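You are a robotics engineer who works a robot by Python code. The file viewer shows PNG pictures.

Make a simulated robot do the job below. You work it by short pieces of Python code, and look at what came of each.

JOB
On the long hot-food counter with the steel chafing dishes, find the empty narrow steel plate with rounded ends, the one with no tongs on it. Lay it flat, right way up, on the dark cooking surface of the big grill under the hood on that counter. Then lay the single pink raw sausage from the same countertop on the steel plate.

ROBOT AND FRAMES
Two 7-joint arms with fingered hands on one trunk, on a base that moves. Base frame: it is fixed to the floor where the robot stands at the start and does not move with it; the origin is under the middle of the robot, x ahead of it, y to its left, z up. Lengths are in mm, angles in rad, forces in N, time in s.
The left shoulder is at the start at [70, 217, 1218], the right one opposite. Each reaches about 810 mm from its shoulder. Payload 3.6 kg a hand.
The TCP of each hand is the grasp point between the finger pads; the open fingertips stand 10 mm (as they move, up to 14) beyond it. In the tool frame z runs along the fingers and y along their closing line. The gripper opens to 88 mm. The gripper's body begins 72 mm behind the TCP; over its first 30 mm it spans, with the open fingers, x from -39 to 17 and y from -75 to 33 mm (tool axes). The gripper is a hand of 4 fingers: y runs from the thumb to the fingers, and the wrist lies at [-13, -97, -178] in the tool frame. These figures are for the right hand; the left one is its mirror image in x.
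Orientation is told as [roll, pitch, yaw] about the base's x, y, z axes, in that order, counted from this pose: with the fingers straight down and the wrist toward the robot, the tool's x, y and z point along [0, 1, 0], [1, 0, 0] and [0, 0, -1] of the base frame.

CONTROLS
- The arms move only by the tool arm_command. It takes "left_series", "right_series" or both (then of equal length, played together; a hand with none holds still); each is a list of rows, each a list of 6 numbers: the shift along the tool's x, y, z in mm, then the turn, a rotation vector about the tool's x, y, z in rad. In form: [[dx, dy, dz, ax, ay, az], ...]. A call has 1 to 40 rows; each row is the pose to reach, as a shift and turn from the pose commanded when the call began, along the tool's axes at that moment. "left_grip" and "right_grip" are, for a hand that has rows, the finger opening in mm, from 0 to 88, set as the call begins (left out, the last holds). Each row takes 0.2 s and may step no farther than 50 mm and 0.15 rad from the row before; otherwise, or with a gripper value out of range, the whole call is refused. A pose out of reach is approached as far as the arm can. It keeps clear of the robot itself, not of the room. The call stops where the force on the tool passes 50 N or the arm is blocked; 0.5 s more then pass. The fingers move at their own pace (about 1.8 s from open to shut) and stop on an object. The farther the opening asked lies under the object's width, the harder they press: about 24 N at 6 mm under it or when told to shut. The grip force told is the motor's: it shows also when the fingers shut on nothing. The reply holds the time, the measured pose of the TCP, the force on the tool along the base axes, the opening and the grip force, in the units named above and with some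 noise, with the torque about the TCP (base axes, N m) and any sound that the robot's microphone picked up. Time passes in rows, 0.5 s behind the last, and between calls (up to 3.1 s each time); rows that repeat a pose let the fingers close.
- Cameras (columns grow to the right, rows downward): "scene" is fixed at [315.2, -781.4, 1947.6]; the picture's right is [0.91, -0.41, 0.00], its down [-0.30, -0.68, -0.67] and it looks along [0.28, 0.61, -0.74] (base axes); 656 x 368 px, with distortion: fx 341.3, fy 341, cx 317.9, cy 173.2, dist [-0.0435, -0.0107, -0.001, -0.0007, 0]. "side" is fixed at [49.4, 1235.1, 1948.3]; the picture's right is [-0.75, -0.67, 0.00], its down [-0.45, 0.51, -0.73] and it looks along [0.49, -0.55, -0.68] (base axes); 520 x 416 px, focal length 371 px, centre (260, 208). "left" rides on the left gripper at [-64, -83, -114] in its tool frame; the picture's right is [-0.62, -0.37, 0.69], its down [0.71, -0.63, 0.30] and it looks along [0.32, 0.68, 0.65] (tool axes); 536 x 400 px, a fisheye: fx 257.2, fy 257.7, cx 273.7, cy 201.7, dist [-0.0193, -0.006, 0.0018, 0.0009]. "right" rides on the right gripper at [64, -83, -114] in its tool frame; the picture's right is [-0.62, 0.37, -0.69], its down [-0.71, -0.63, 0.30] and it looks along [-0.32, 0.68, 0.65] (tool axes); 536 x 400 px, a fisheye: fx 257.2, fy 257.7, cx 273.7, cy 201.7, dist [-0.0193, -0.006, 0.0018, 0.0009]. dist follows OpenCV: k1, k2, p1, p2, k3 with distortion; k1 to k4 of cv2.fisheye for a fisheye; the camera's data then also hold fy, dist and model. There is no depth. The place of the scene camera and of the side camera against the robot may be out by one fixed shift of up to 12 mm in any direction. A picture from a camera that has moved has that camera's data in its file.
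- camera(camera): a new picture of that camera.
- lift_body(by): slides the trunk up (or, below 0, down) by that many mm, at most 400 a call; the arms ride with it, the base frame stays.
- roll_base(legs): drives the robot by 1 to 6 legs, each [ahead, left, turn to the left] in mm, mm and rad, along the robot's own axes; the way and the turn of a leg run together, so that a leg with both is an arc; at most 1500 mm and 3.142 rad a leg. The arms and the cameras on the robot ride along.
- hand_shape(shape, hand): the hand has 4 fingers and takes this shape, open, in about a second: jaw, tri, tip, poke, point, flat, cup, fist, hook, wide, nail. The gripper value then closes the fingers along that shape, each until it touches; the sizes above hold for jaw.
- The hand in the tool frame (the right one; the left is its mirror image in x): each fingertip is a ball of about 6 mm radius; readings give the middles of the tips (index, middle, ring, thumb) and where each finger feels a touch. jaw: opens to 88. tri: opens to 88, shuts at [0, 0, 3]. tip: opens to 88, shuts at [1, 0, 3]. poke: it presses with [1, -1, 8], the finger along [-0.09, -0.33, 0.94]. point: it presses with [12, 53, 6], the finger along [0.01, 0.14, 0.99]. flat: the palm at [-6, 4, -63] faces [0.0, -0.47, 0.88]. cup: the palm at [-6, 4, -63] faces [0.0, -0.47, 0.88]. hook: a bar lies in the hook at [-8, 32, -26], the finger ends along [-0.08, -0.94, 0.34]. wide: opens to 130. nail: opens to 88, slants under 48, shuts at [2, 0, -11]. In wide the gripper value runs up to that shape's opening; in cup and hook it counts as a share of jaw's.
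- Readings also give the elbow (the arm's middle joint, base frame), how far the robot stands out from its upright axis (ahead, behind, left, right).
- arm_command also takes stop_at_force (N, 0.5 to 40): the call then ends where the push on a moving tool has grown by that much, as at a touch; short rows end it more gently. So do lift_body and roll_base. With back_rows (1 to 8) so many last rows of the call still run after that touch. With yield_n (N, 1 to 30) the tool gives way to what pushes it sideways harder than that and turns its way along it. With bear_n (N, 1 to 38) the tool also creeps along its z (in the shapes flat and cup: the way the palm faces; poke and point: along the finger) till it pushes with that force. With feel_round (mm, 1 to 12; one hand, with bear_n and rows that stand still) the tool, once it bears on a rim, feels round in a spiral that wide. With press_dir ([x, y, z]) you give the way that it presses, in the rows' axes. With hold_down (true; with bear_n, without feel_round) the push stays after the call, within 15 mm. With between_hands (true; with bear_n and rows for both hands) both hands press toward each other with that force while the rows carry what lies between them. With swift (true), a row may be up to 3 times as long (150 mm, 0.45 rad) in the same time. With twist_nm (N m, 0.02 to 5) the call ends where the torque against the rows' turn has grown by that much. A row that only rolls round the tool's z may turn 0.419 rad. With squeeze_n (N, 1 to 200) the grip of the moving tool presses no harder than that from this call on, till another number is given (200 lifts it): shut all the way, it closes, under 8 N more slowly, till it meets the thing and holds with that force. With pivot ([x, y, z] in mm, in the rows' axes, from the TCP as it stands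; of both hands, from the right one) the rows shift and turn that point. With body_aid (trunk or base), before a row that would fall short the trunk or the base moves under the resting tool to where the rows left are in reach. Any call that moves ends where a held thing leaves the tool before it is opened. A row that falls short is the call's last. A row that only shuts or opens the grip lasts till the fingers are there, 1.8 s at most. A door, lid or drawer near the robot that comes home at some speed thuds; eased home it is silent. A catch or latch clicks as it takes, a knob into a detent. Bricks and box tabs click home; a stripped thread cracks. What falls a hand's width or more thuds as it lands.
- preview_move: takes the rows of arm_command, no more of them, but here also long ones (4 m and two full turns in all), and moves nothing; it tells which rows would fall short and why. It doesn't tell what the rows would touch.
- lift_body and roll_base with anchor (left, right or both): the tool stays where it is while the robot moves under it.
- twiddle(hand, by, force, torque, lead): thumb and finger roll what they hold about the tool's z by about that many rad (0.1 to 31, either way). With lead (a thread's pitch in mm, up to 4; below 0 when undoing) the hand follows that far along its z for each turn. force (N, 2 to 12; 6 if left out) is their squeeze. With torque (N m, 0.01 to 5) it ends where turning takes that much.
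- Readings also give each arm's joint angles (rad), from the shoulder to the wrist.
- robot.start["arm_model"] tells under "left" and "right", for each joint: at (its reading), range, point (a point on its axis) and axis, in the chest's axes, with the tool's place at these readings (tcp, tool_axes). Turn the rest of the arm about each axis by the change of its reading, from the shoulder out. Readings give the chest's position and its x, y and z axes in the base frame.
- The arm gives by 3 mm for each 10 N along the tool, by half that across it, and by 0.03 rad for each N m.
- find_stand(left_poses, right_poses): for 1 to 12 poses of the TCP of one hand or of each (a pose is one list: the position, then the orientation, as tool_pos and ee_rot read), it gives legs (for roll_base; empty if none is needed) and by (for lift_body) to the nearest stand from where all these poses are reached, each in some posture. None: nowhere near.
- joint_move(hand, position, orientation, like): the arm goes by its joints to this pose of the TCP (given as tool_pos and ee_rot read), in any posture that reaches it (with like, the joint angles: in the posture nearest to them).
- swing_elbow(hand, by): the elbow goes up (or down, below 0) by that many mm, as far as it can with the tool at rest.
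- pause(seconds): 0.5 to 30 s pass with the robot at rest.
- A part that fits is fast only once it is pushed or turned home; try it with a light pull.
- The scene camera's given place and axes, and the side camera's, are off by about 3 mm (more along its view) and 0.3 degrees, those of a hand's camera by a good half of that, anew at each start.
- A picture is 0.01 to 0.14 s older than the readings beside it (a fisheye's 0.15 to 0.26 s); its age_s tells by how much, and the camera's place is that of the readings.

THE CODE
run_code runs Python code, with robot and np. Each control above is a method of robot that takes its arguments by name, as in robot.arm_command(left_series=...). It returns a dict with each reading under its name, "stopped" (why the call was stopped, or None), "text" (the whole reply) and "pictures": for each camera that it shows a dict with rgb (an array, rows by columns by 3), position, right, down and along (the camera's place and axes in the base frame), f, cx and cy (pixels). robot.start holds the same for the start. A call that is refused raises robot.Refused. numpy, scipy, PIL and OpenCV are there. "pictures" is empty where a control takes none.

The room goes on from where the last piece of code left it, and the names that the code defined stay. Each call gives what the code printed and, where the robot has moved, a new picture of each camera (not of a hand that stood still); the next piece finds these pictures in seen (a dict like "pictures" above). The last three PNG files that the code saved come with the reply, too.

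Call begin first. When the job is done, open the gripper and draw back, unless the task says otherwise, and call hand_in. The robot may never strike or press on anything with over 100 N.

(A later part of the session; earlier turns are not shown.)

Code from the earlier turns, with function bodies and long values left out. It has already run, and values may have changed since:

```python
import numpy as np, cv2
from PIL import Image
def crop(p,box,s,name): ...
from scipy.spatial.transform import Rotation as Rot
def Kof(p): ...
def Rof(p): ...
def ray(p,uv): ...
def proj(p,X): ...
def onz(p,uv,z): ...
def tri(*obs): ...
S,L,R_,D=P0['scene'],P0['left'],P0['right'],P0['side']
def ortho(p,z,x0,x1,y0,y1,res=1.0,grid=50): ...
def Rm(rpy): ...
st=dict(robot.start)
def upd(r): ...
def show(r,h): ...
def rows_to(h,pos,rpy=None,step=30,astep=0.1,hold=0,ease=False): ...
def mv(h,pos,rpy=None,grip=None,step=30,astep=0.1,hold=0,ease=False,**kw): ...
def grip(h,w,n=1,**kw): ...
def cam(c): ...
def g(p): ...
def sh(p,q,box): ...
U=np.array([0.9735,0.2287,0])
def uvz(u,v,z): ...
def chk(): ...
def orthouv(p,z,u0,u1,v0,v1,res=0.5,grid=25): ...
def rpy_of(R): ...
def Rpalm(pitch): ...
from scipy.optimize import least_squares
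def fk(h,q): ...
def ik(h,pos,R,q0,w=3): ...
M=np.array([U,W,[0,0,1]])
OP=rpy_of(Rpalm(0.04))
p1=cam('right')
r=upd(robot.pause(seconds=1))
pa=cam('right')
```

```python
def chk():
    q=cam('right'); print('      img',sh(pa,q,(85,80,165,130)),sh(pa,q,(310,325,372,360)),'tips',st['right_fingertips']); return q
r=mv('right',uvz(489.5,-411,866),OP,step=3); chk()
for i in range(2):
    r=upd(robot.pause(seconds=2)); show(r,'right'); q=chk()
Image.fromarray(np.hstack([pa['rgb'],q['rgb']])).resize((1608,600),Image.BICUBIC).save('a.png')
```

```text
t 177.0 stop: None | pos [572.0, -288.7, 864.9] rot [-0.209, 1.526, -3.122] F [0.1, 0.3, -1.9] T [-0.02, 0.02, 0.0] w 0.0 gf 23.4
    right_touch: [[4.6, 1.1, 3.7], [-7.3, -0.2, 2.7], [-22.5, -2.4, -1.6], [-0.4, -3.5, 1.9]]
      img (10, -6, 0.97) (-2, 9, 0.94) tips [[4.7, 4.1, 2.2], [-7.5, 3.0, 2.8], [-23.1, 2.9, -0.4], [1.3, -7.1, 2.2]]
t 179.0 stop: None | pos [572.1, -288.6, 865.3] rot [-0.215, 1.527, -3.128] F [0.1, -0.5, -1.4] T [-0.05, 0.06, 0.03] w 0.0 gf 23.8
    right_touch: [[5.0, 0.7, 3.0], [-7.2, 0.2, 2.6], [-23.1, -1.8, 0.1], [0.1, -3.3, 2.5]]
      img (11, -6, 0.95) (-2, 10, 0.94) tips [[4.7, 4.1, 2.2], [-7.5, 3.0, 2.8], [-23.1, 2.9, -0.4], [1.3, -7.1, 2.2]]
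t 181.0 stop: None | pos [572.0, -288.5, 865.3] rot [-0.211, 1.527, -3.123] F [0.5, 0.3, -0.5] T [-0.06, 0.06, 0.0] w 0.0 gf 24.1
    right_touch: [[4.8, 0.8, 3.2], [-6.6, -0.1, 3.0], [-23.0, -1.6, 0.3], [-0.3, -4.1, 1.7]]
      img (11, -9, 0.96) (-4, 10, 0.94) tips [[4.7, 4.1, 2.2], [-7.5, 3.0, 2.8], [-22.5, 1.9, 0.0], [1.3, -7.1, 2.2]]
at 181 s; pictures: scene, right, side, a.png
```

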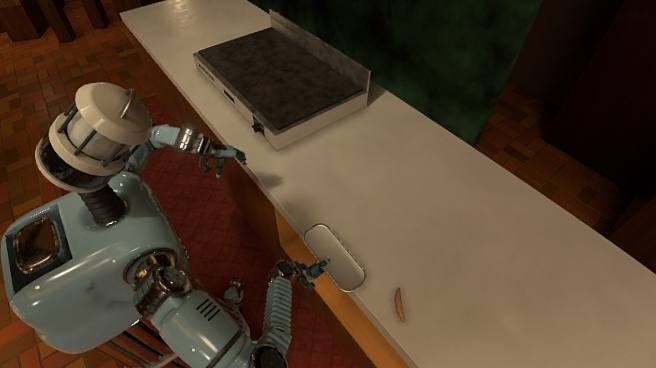

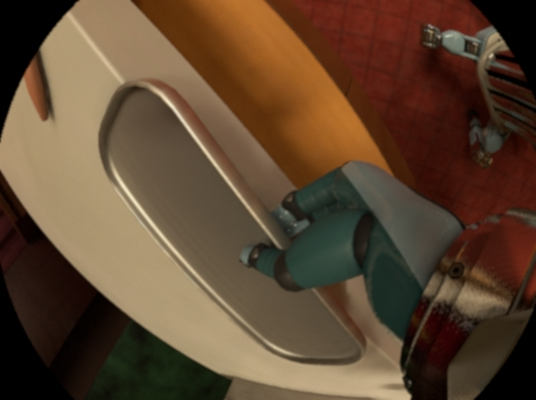

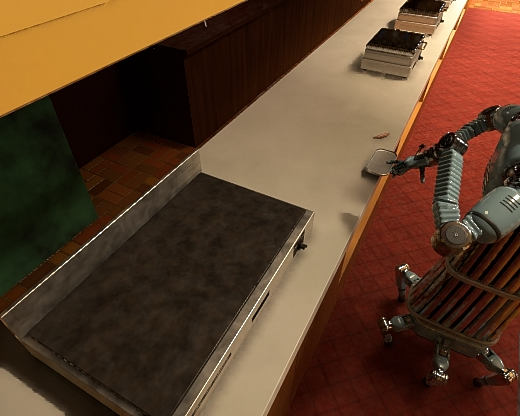

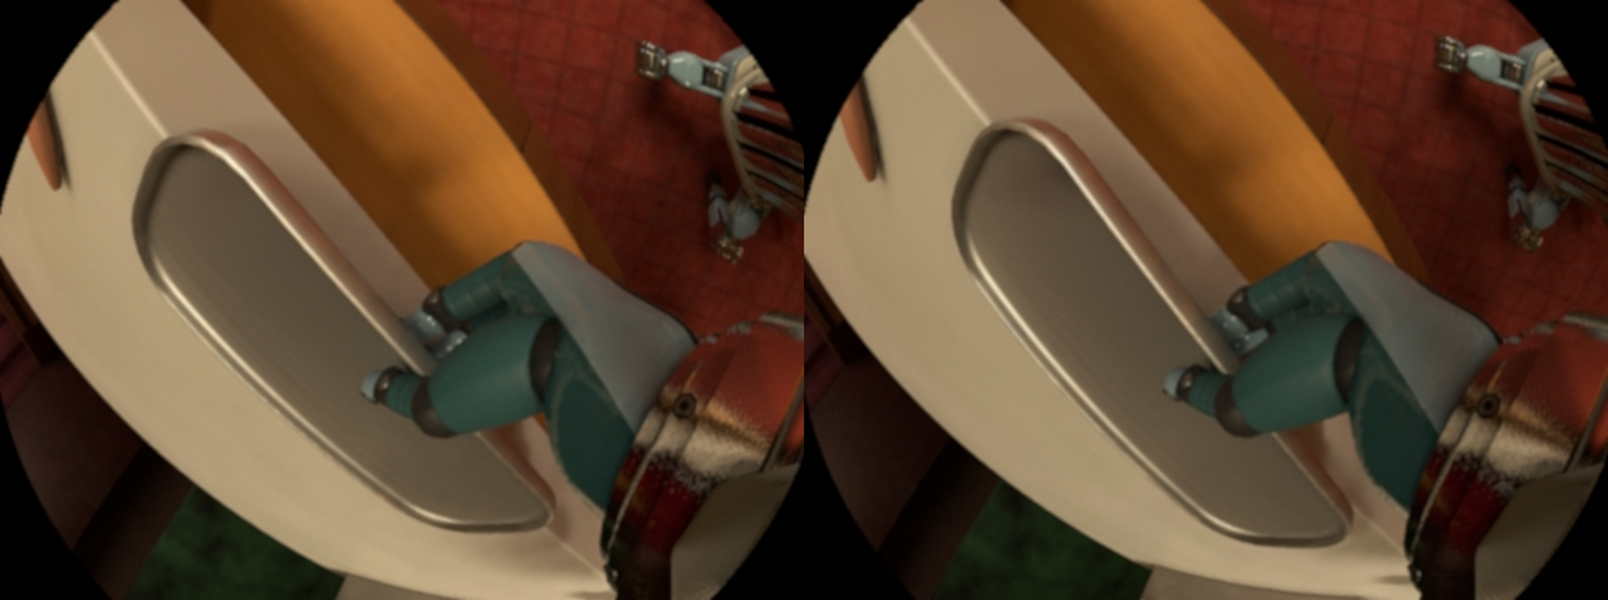

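```python
r=mv('right',uvz(493,-411,885),OP,step=4); chk()
if not r['stopped']:
    r=mv('right',uvz(520,-411,895),OP,step=6); chk()
    for i in range(3):
        r=upd(robot.pause(seconds=2)); show(r,'right'); q=chk()
Image.fromarray(np.hstack([pa['rgb'],q['rgb']])).resize((1608,600),Image.BICUBIC).save('a.png')
```

```text
t 182.3 stop: None | pos [573.3, -287.5, 885.7] rot [-0.096, 1.533, -3.006] F [0.2, -0.1, -1.8] T [0.0, 0.04, -0.01] w 0.0 gf 23.5
    right_touch: [[5.2, 0.8, 3.5], [-5.8, -0.6, 3.0], [-21.3, -3.2, 0.9], [1.3, -3.7, 1.6]]
      img (15, -15, 0.75) (-6, 15, 0.69) tips [[4.7, 4.1, 2.2], [-7.5, 3.0, 2.8], [-22.1, 1.2, 0.0], [1.3, -7.1, 2.2]]
t 183.7 stop: None | pos [599.1, -278.1, 893.6] rot [0.085, 1.526, -2.826] F [0.1, -0.2, -1.5] T [0.01, 0.02, -0.03] w 0.0 gf 24.0
    right_touch: [[5.2, 0.4, 3.4], [-6.0, -1.5, 3.2], [-22.0, -2.2, 0.6], [0.7, -4.1, 2.0]]
      img (15, -15, 0.73) (-15, 15, 0.64) tips [[4.7, 4.1, 2.2], [-7.5, 3.0, 2.8], [-22.1, 1.2, 0.0], [1.3, -7.1, 2.2]]
t 185.7 stop: None | pos [598.8, -278.3, 893.7] rot [0.091, 1.525, -2.82] F [-0.3, -0.3, -1.8] T [-0.02, 0.06, -0.01] w 0.0 gf 24.7
    right_touch: [[5.1, 2.6, 2.6], [-10.2, -1.9, 3.3], [-21.7, -3.5, 0.2], [0.7, -2.3, 1.8]]
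      img (15, 5, 0.51) (-15, 7, 0.34) tips [[5.5, 4.7, 3.0], [-10.3, 2.4, 3.0], [-22.1, 1.2, 0.0], [0.6, -6.3, 3.2]]
t 187.7 stop: None | pos [598.8, -278.3, 893.6] rot [0.091, 1.526, -2.822] F [0.0, 0.3, -1.6] T [-0.03, 0.04, -0.02] w 0.0 gf 23.9
    right_touch: [[6.5, 1.9, 3.0], [-8.1, -1.3, 4.2], [-22.4, -2.6, 0.6], [0.4, -2.7, 1.6]]
      img (15, -15, 0.72) (-8, 15, 0.85) tips [[5.4, 5.0, 3.2], [-7.7, 3.9, 3.0], [-22.1, 1.2, 0.0], [0.6, -6.3, 3.2]]
t 189.7 stop: None | pos [598.8, -278.3, 893.6] rot [0.091, 1.526, -2.822] F [0.6, 0.3, -0.7] T [-0.02, 0.02, -0.03] w 0.0 gf 23.9
    right_touch: [[5.8, 2.0, 3.0], [-5.3, 0.4, 1.6], [-22.3, -4.4, 0.3], [-0.2, -4.2, 2.3]]
      img (15, -15, 0.54) (-15, 6, 0.36) tips [[5.0, 3.8, 3.3], [-6.4, 3.7, 3.3], [-23.3, 0.5, 0.8], [1.4, -7.2, 1.0]]
at 190 s; pictures: scene, right, side, a.png
```

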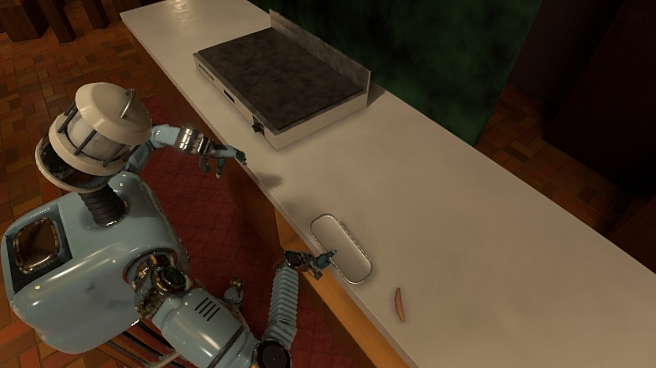

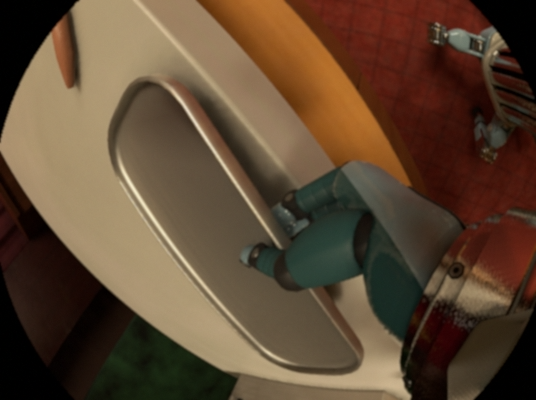

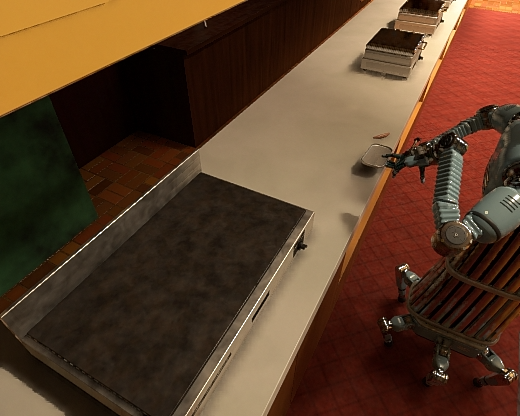

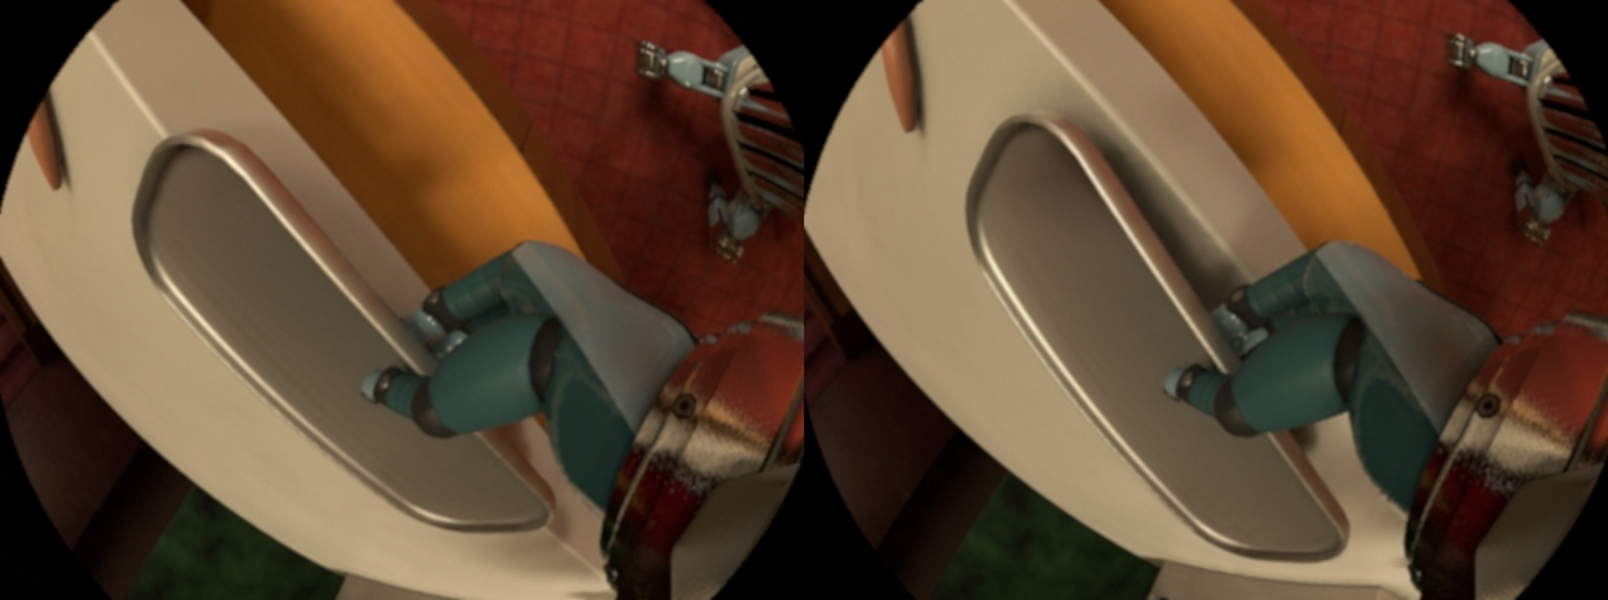

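```python
ps=[]
for i in range(9):
    r=upd(robot.pause(seconds=0.5 if i<6 else 2)); ps.append(cam('right')); print(r['time_s'],r['right_fingertips'],r['right_grip_force'],r['right_ft_torque'])
c=[p['rgb'][50:400,70:400] for p in ps]
Image.fromarray(np.vstack([np.hstack(c[i:i+3]) for i in (0,3,6)])).save('a.png')
Image.fromarray(np.mean(c,0).astype(np.uint8)).resize((990,1050),Image.BICUBIC).save('b.png')
```

```text
190.2 [[4.9, 4.6, 3.4], [-9.6, 2.7, 3.3], [-22.9, 0.8, 0.1], [1.4, -7.2, 1.0]] 24.0 [-0.01, 0.04, 0.0]
190.7 [[4.9, 4.6, 3.4], [-9.6, 2.7, 3.3], [-23.0, 0.3, -0.3], [1.4, -7.2, 1.0]] 24.1 [-0.01, 0.0, 0.0]
191.2 [[4.9, 4.6, 3.4], [-9.6, 2.7, 3.3], [-23.0, 0.3, -0.3], [1.4, -7.2, 1.0]] 23.9 [0.0, 0.04, -0.02]
191.7 [[4.9, 4.6, 3.4], [-9.6, 2.7, 3.3], [-23.0, 0.3, -0.3], [1.4, -7.2, 1.0]] 23.4 [0.02, 0.04, 0.0]
192.2 [[4.9, 4.6, 3.4], [-9.6, 2.7, 3.3], [-22.1, 0.2, -0.8], [-0.4, -7.0, 1.5]] 24.0 [-0.03, 0.05, -0.01]
192.7 [[4.9, 4.6, 3.4], [-7.7, 3.2, 3.1], [-22.8, 0.2, 0.0], [-0.4, -7.0, 1.5]] 24.0 [-0.01, 0.03, 0.03]
194.7 [[4.9, 4.6, 3.4], [-10.3, 3.5, 3.4], [-22.0, -0.8, 1.0], [0.2, -7.0, 1.0]] 24.6 [-0.02, 0.05, -0.03]
196.7 [[5.0, 4.5, 3.0], [-11.1, 3.2, 2.5], [-24.5, 0.5, -0.9], [-0.2, -7.9, 2.6]] 23.9 [-0.01, 0.04, -0.03]
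198.7 [[5.0, 4.5, 3.0], [-11.1, 3.2, 2.5], [-24.5, 0.5, -0.9], [-0.2, -7.9, 2.6]] 23.7 [-0.01, 0.04, 0.02]
at 199 s; pictures: scene, side, a.png, b.png
```

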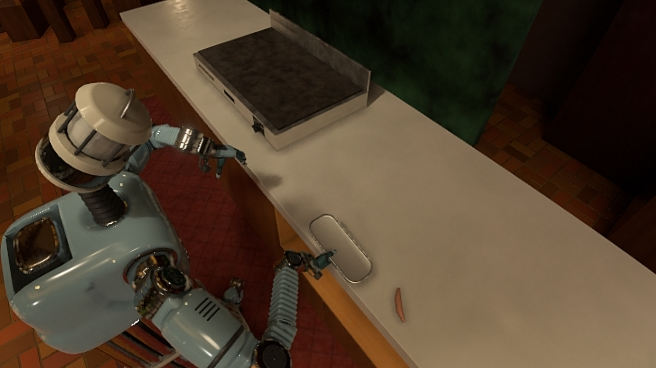

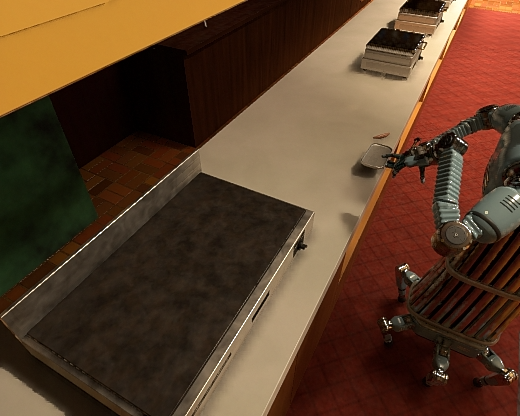

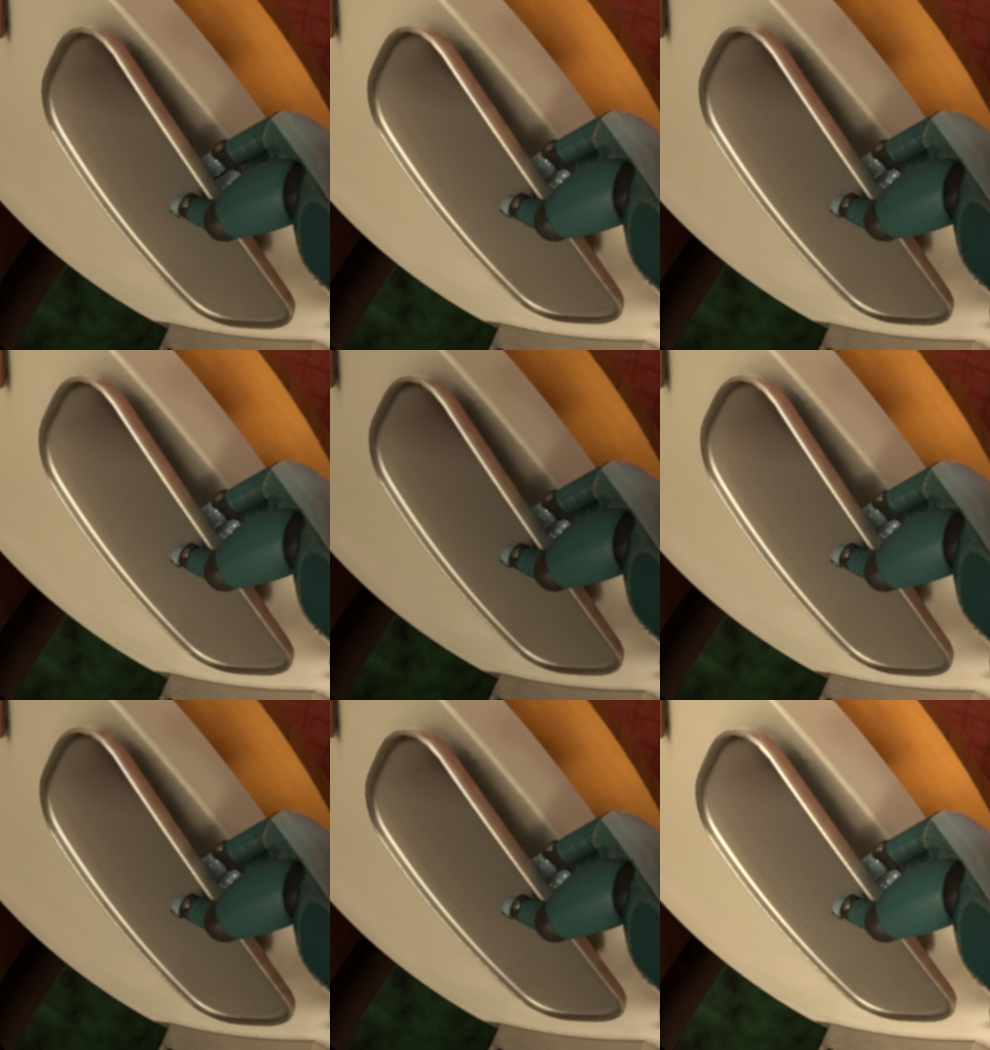

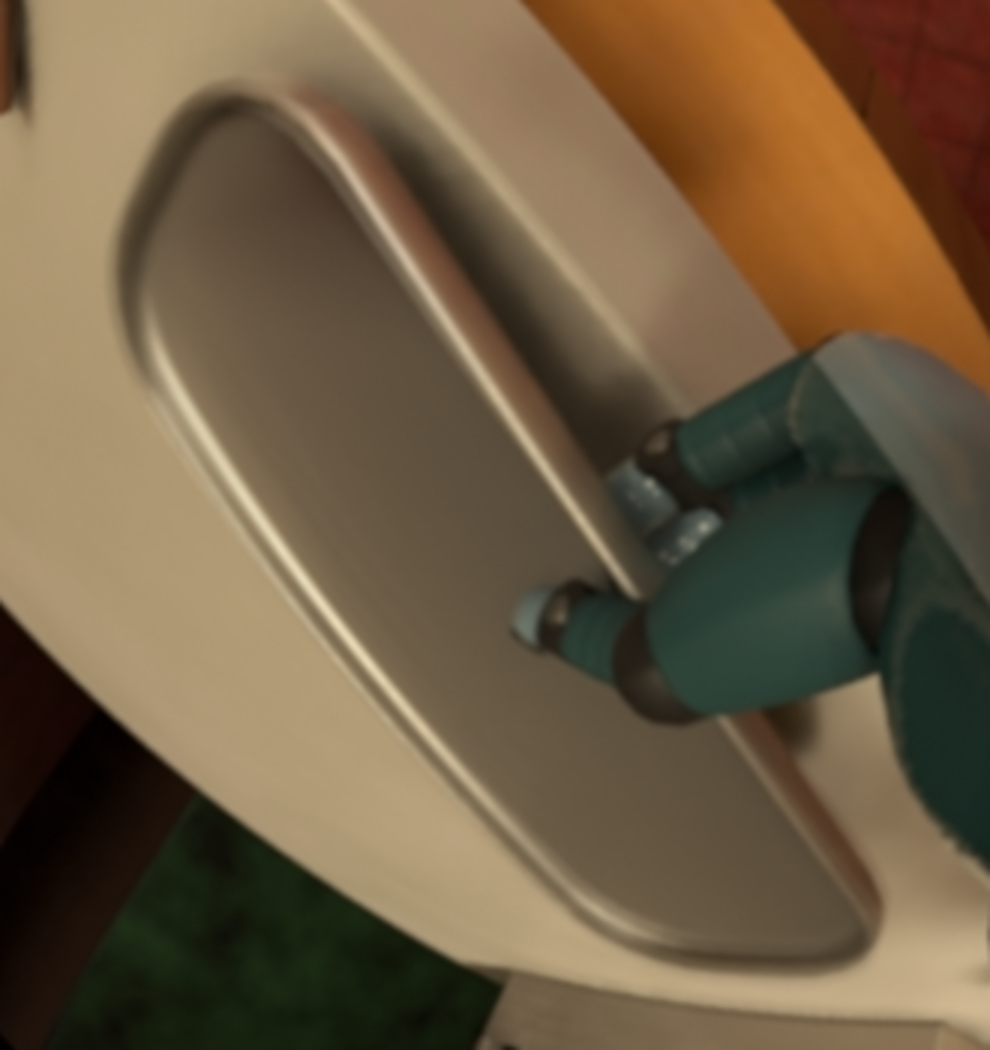

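```python
def outline(Lh=132,Wh=54.5,rc=38,n=400):
    pts=[]
    for sx,sy,a0 in ((1,1,0),(-1,1,90),(-1,-1,180),(1,-1,270)):
        a=np.radians(a0+np.linspace(0,90,30)); pts.append(np.c_[sx*(Wh-rc)+rc*np.cos(a),sy*(Lh-rc)+rc*np.sin(a)])
    pts=np.vstack(pts);pts=np.vstack([pts,pts[:1]])
    s=np.r_[0,np.cumsum(np.linalg.norm(np.diff(pts,axis=0),axis=1))];t=np.linspace(0,s[-1],n)
    return np.c_[np.interp(t,s,pts[:,0]),np.interp(t,s,pts[:,1]),np.zeros(n)]
OL=outline(n=2000)
def plate_pts(x): # x: u,v,z of rim centre, rotations about u,v,z
    return (OL@Rot.from_euler('xyz',x[3:]).as_matrix().T+x[:3])@M
def fitplate(obs,x0):
    def f(x):
        out=[]
        for p,uv in obs:
            pr=proj(p,plate_pts(x)); out+=list(np.min(np.linalg.norm(pr[None]-np.array(uv)[:,None],axis=2),1))
        return np.array(out)
    s=least_squares(f,x0,x_scale=[1,1,1,.01,.01,.01],diff_step=None); return s.x,np.sqrt(np.mean(s.fun**2))
def over(p,X,box,s=3):
    im=np.array(Image.fromarray(p['rgb']).crop(box).resize(((box[2]-box[0])*s,(box[3]-box[1])*s),Image.BICUBIC))
    for a in proj(p,X): cv2.circle(im,(int((a[0]+.5-box[0])*s),int((a[1]+.5-box[1])*s)),1,(0,255,0),-1)
    return im
pm=dict(ps[-1]); pm['rgb']=np.mean([p['rgb'] for p in ps],0).astype(np.uint8)
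uv=np.array([(150,385),(400,735),(560,905),(115,270),(150,178),(200,102),(240,82),(335,152),(405,258),(533,438),(623,573),(742,733),(823,858),(700,965),(830,962),(620,945)])/3-.5+[70,50]
x,e=fitplate([(pm,uv)],np.array([550,-405,905,0.15,0,0.]));print(x,e,'TCP',M@st['right_tool_pos'])
Image.fromarray(np.hstack([over(pa,plate_pts(np.array([522,-404.5,860,0,0,0.015]))[::20],(70,50,400,400),2),over(pm,plate_pts(x)[::20],(70,50,400,400),2)])).save('a.png')
sc=cam('scene');sd=cam('side')
Image.fromarray(np.hstack([over(sc,plate_pts(x)[::40],(290,200,390,300),6),over(sd,plate_pts(x)[::40],(330,110,430,210),6)])).save('b.png')
```

```text
[ 553.39 -409.81  901.57    0.19   -0.03    0.01] 0.9000178110155694 TCP [ 519.28 -407.87  893.6 ]
at 199 s; pictures: a.png, b.png
```

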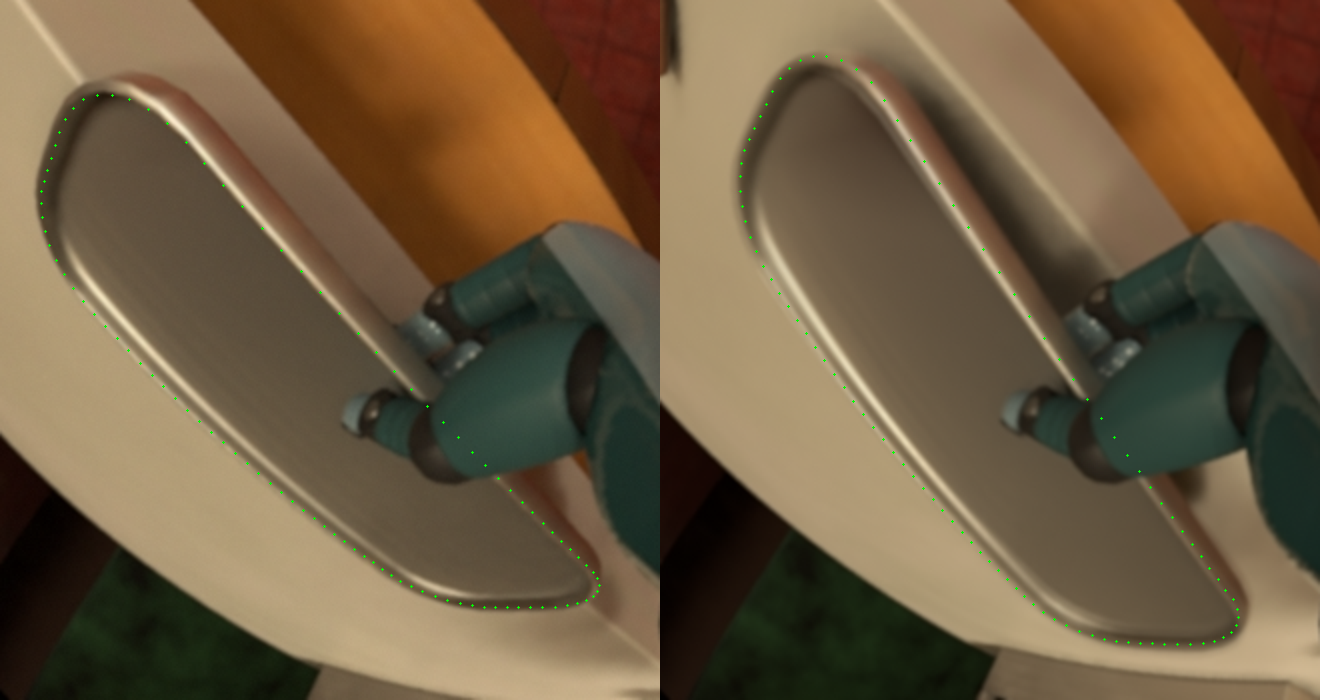

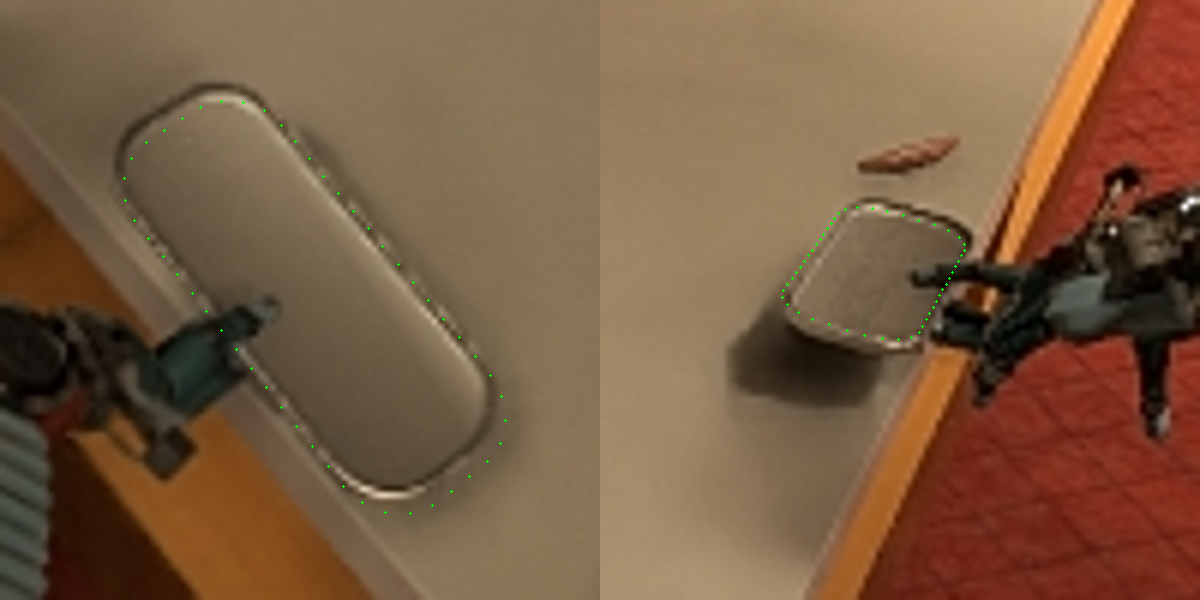

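```python
def onu(p,uv,u):
    d=ray(p,uv); t=(u-p['position']@U)/(d@U); return M@(p['position']+d*t)
for n,uv in (('knob panel',(253,117)),('knob panel',(264,134)),('slot1',(224,90)),('slot1',(234,102)),('slot2',(199,65)),('slot2',(214,80))): print(n,onu(S,uv,652))
Rlev=Rot.from_rotvec(-0.18*U).as_matrix()@Rpalm(0.05); OL_=rpy_of(Rlev)
r=mv('right',uvz(535,-408,915),OL_,step=6,astep=0.035,ease=True)
if not r['stopped']:
    r=mv('right',uvz(545,-408,1020),OL_,step=10,ease=True)
print(r['right_joint angles'],M@r['right_elbow'],r['right_fingertips'])
q=cam('right')
Image.fromarray(np.hstack([ps[-1]['rgb'],q['rgb']])).resize((1608,600),Image.BICUBIC).save('a.png')
```

```text
knob panel [652.   348.93 949.94]
knob panel [652.   260.37 906.92]
slot1 [652.   650.81 936.44]
slot1 [652.   547.13 920.65]
slot2 [652.   963.58 937.18]
slot2 [652.   768.69 936.74]
t 200.8 stop: None | pos [615.5, -277.2, 916.7] rot [1.326, 1.384, -1.588] F [0.4, -0.4, -1.3] T [-0.02, 0.03, 0.03] w 0.0 gf 23.9
    right_touch: [[5.2, 2.2, 3.0], [-10.7, -1.5, 2.8], [-22.9, -2.3, -0.9], [-0.9, -4.5, 2.5]]
t 204.5 stop: None | pos [623.9, -271.4, 1020.4] rot [1.317, 1.384, -1.596] F [0.0, 0.8, -1.3] T [0.03, 0.02, 0.03] w 0.0 gf 24.6
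    right_touch: [[5.2, 0.4, 3.3], [-9.5, -0.7, 3.3], [-22.5, -2.7, -0.2], [-0.6, -3.5, 2.4]]
[0.983, 1.117, -1.237, 2.115, 0.405, -1.19, -2.07] [ 165.28 -623.11 1145.  ] [[4.1, 3.7, 3.2], [-10.1, 2.7, 2.3], [-24.2, 1.2, -0.3], [-0.2, -7.9, 2.6]]
at 205 s; pictures: scene, right, side, a.png
```

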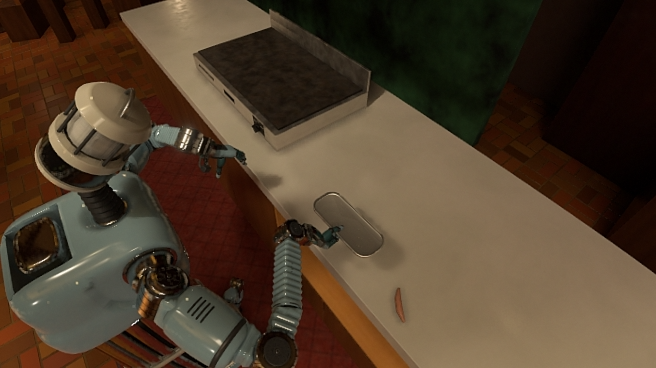

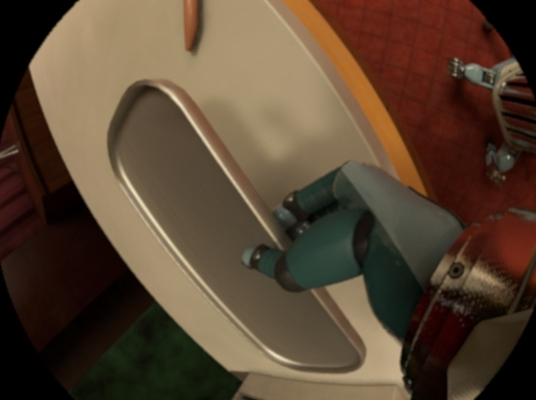

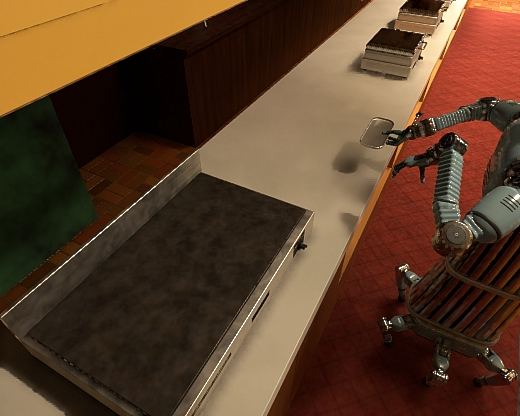

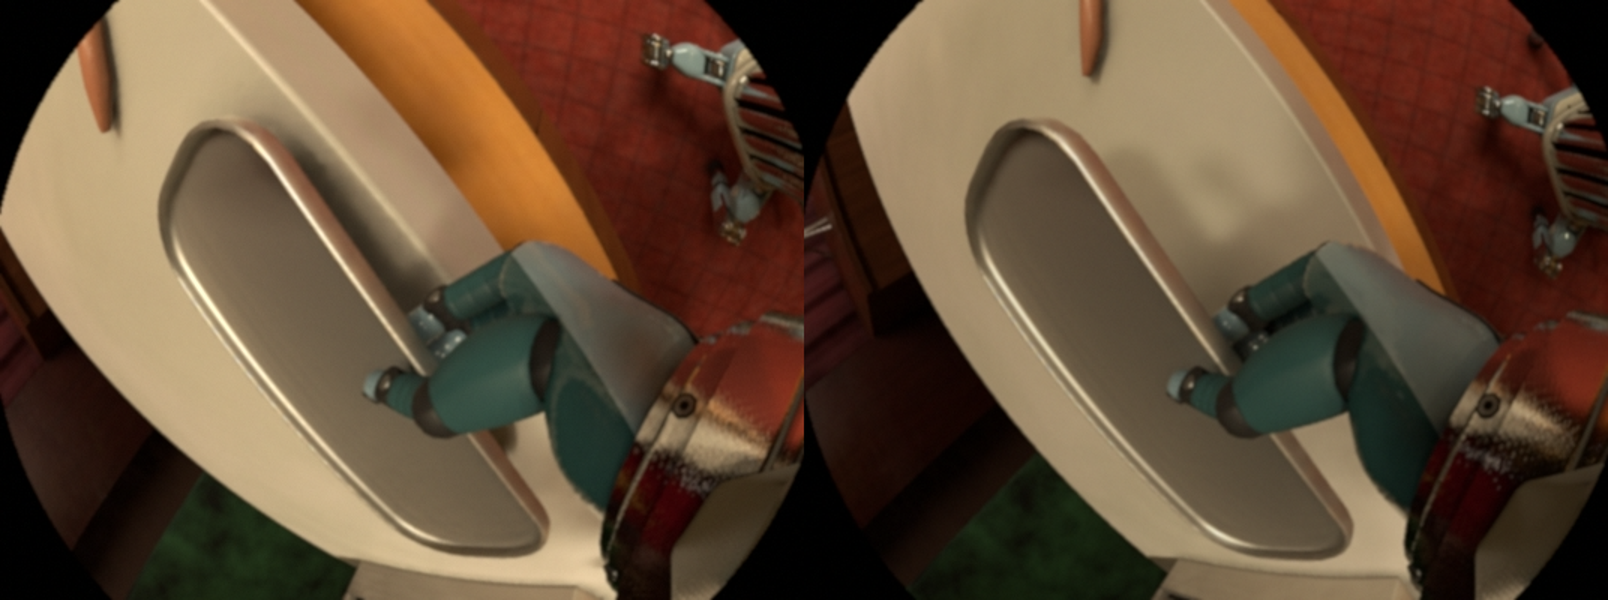

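```python
pa=q
def chk():
    q=cam('right'); print('      img',sh(pa,q,(105,72,185,125)),sh(pa,q,(300,335,368,375)),'tips',st['right_fingertips']); return q
r=upd(robot.roll_base(legs=[[0,300,0]],stop_at_force=12)); show(r,'right'); print(M@r['right_tool_pos'],r['robot x, y, heading']); q=chk()
```

```text
t 211.7 stop: None | pos [553.0, 26.2, 1019.9] rot [1.316, 1.383, -1.588] F [0.2, 0.2, -0.4] T [0.0, 0.04, -0.01] w 0.0 gf 23.9
    right_touch: [[5.1, 1.0, 3.4], [-8.4, 0.0, 2.6], [-21.4, -3.2, -0.1], [-0.3, -3.9, 2.1]]
[ 544.34 -100.97 1019.9 ] [-62.0, 117.1, 0.244]
      img (0, 0, 0.99) (-12, -15, 0.45) tips [[4.1, 3.7, 3.2], [-9.4, 3.2, 2.8], [-24.2, 1.2, -0.3], [-0.4, -7.3, 1.6]]
at 212 s; pictures: scene, right, left, side
```

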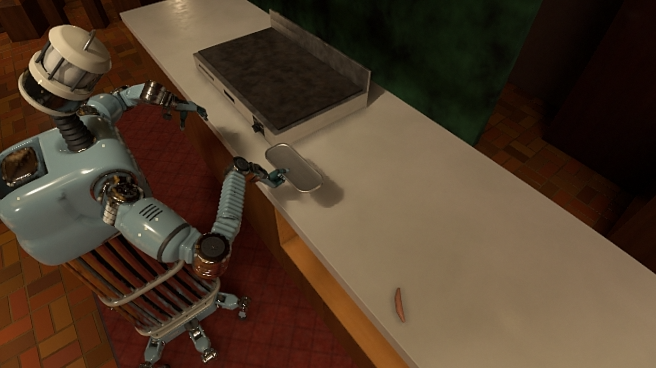

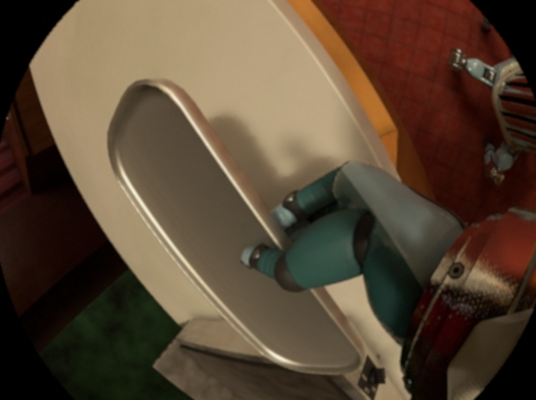

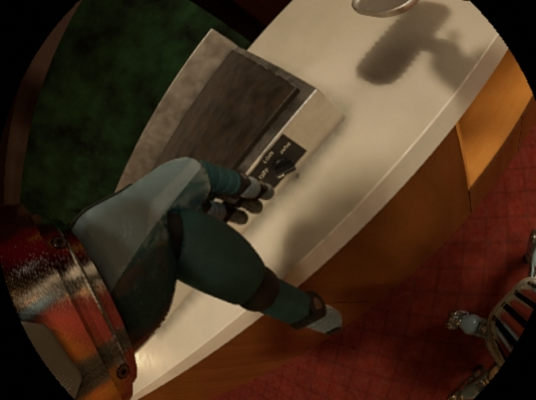

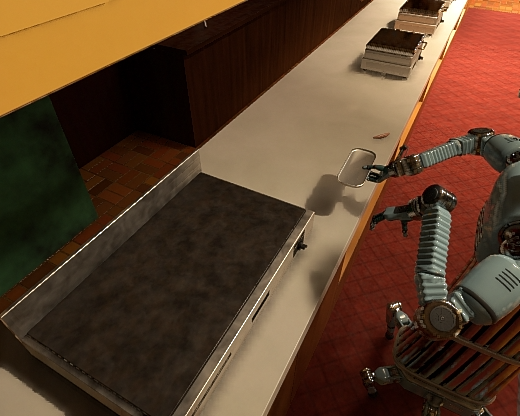

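```python
GL=[seen['left']];GR=[seen['right']]
r=upd(robot.roll_base(legs=[[0,200,-0.012]],stop_at_force=12)); show(r,'right'); q=chk(); GR.append(q); GL.append(cam('left'))
if not r['stopped']:
    dv=470-(M@r['right_tool_pos'])[1]
    r=upd(robot.roll_base(legs=[[0,float(dv),0]],stop_at_force=12)); show(r,'right'); q=chk(); GR.append(q); GL.append(cam('left'))
print(M@r['right_tool_pos'],r['robot x, y, heading'])
crop(GL[0],(200,20,370,200),6,'a.png')
crop(GL[1],(260,0,460,180),5,'b.png')
```

```text
t 216.0 stop: None | pos [508.4, 208.2, 1020.1] rot [1.313, 1.384, -1.602] F [0.2, -0.4, -2.3] T [-0.01, 0.03, 0.05] w 0.0 gf 24.2
    right_touch: [[4.9, 1.5, 3.0], [-8.1, -1.2, 3.3], [-23.1, -2.8, -0.9], [-0.5, -4.0, 1.7]]
      img (-2, 1, 0.98) (2, -2, 0.77) tips [[4.1, 3.7, 3.2], [-8.2, 2.7, 3.2], [-24.3, 2.0, 0.4], [-0.4, -7.3, 1.6]]
t 224.3 stop: None | pos [415.9, 592.2, 1019.8] rot [1.315, 1.384, -1.594] F [0.4, 0.3, -1.4] T [-0.03, 0.05, -0.02] w 0.0 gf 24.0
    right_touch: [[5.5, 1.4, 2.8], [-7.8, -1.5, 2.9], [-22.1, -3.5, -1.4], [-1.3, -2.5, 2.5]]
      img (2, 8, 0.34) (3, -4, 0.66) tips [[4.1, 3.7, 3.2], [-9.5, 2.7, 2.3], [-23.5, 1.5, 0.3], [-0.4, -7.3, 1.6]]
[ 540.31  481.39 1019.8 ] [-199.6, 686.7, 0.237]
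at 224 s; pictures: scene, right, left, side, a.png, b.png
```

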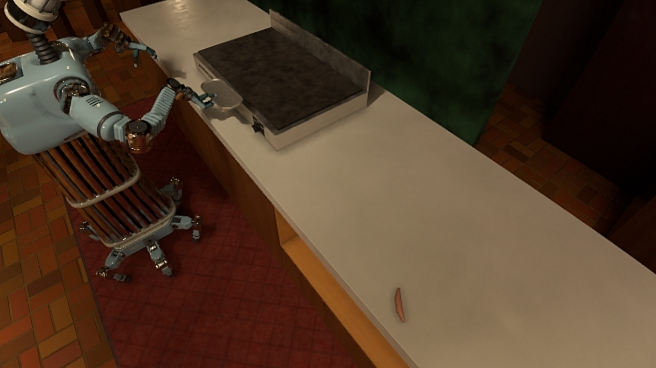

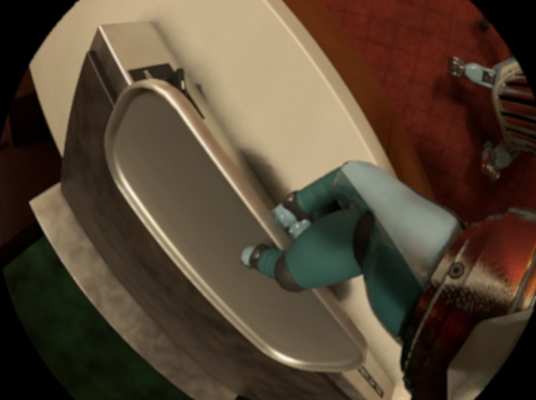

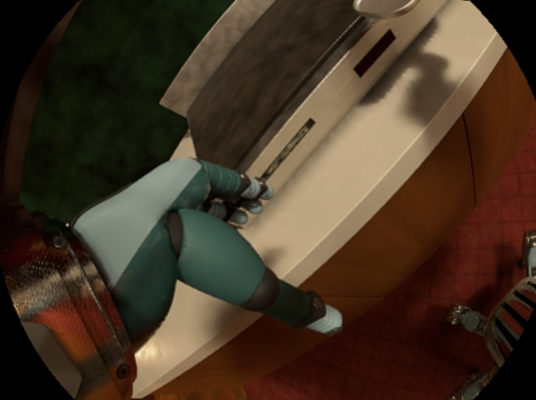

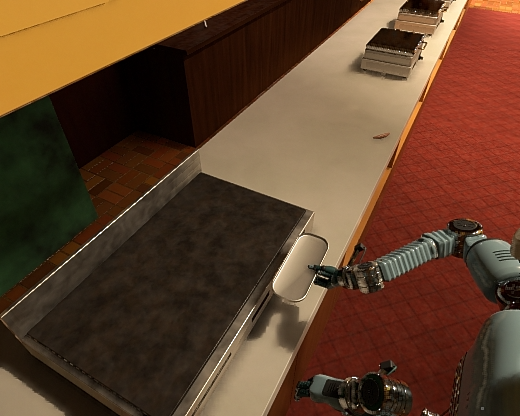

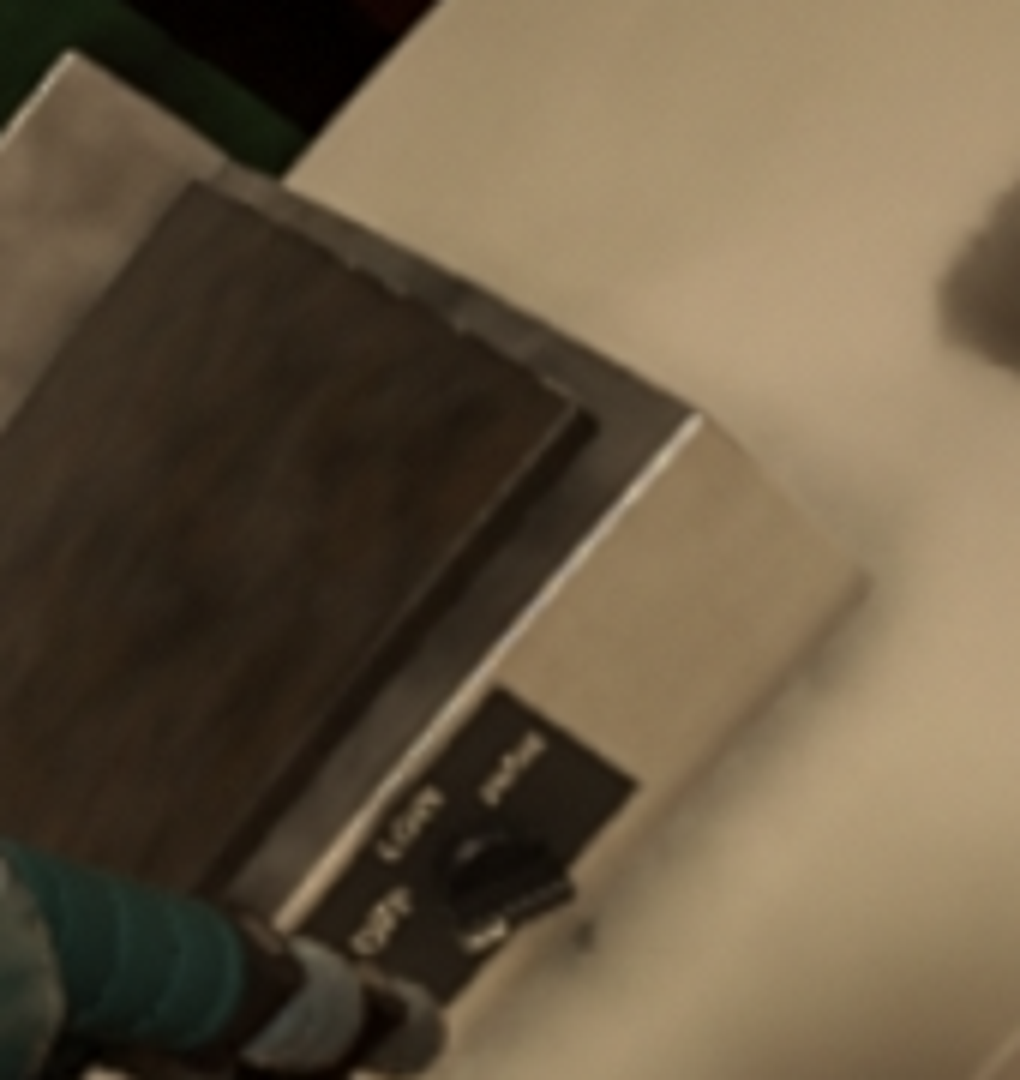

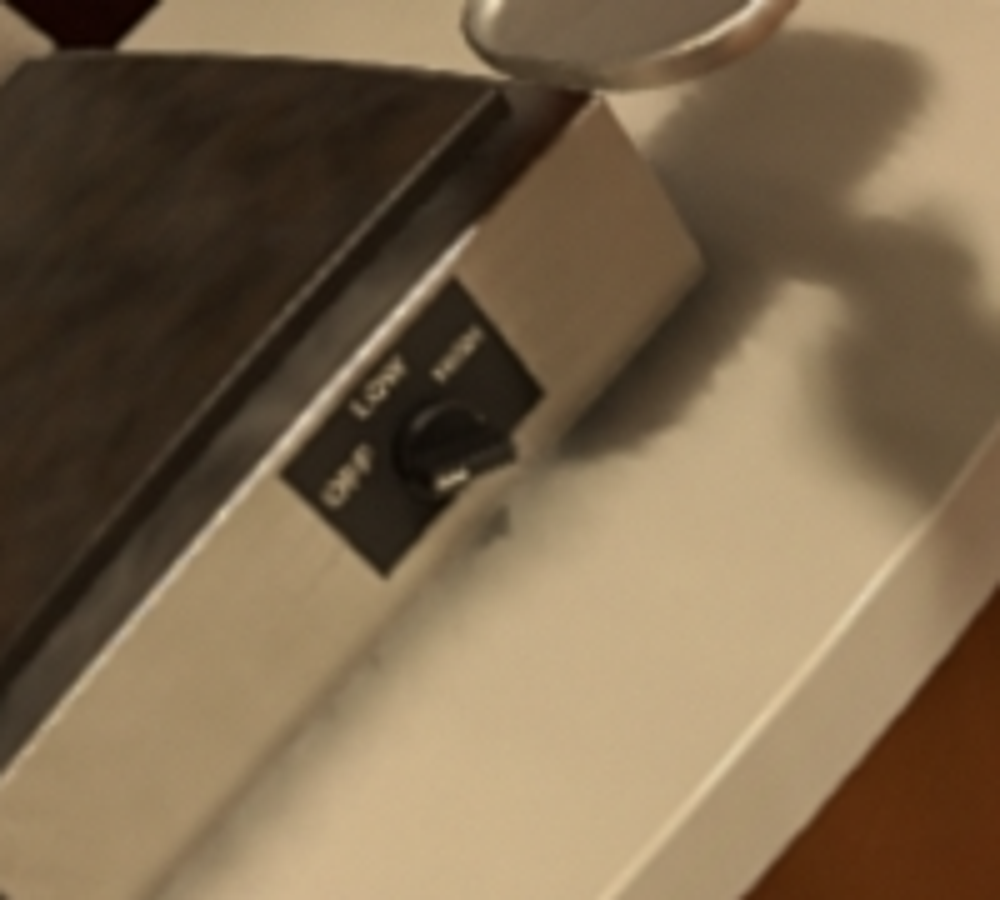

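```python
def a0(x,y): return (200+x/6-.5,20+y/6-.5)
def a1(x,y): return (260+x/5-.5,y/5-.5)
for n,o in (('body corner',[(GL[0],a0(700,412)),(GL[1],a1(597,97)),(GR[2],(100.5,25))]),('dark corner',[(GL[0],a0(577,400)),(GL[1],a1(497,88)),(GR[2],(89.5,52))]),('bottom',[(GL[0],a0(868,572)),(GL[1],a1(706,265)),(GR[2],(152,22))])):
    X,e=tri(*o); print(n,M@X,e)
crop(GR[2],(50,0,230,140),6,'a.png')
Image.fromarray(np.vstack([orthouv(p,z,600,760,100,800,0.6,25) for p in (GL[1],GL[2]) for z in (957,967)])).save('b.png')
```

```text
body corner [652.95 161.55 945.6 ] [array([0.9, 1.1]), array([1.1, 0.7]), array([-3.1,  1.7])]
dark corner [685.2  179.86 959.1 ] [array([1.5, 1. ]), array([0.6, 1.1]), array([-3.6,  1.6])]
bottom [655.46 159.53 850.6 ] [array([1.3, 1.6]), array([0.1, 0.5]), array([-3.,  1.])]
at 224 s; pictures: a.png, b.png
```

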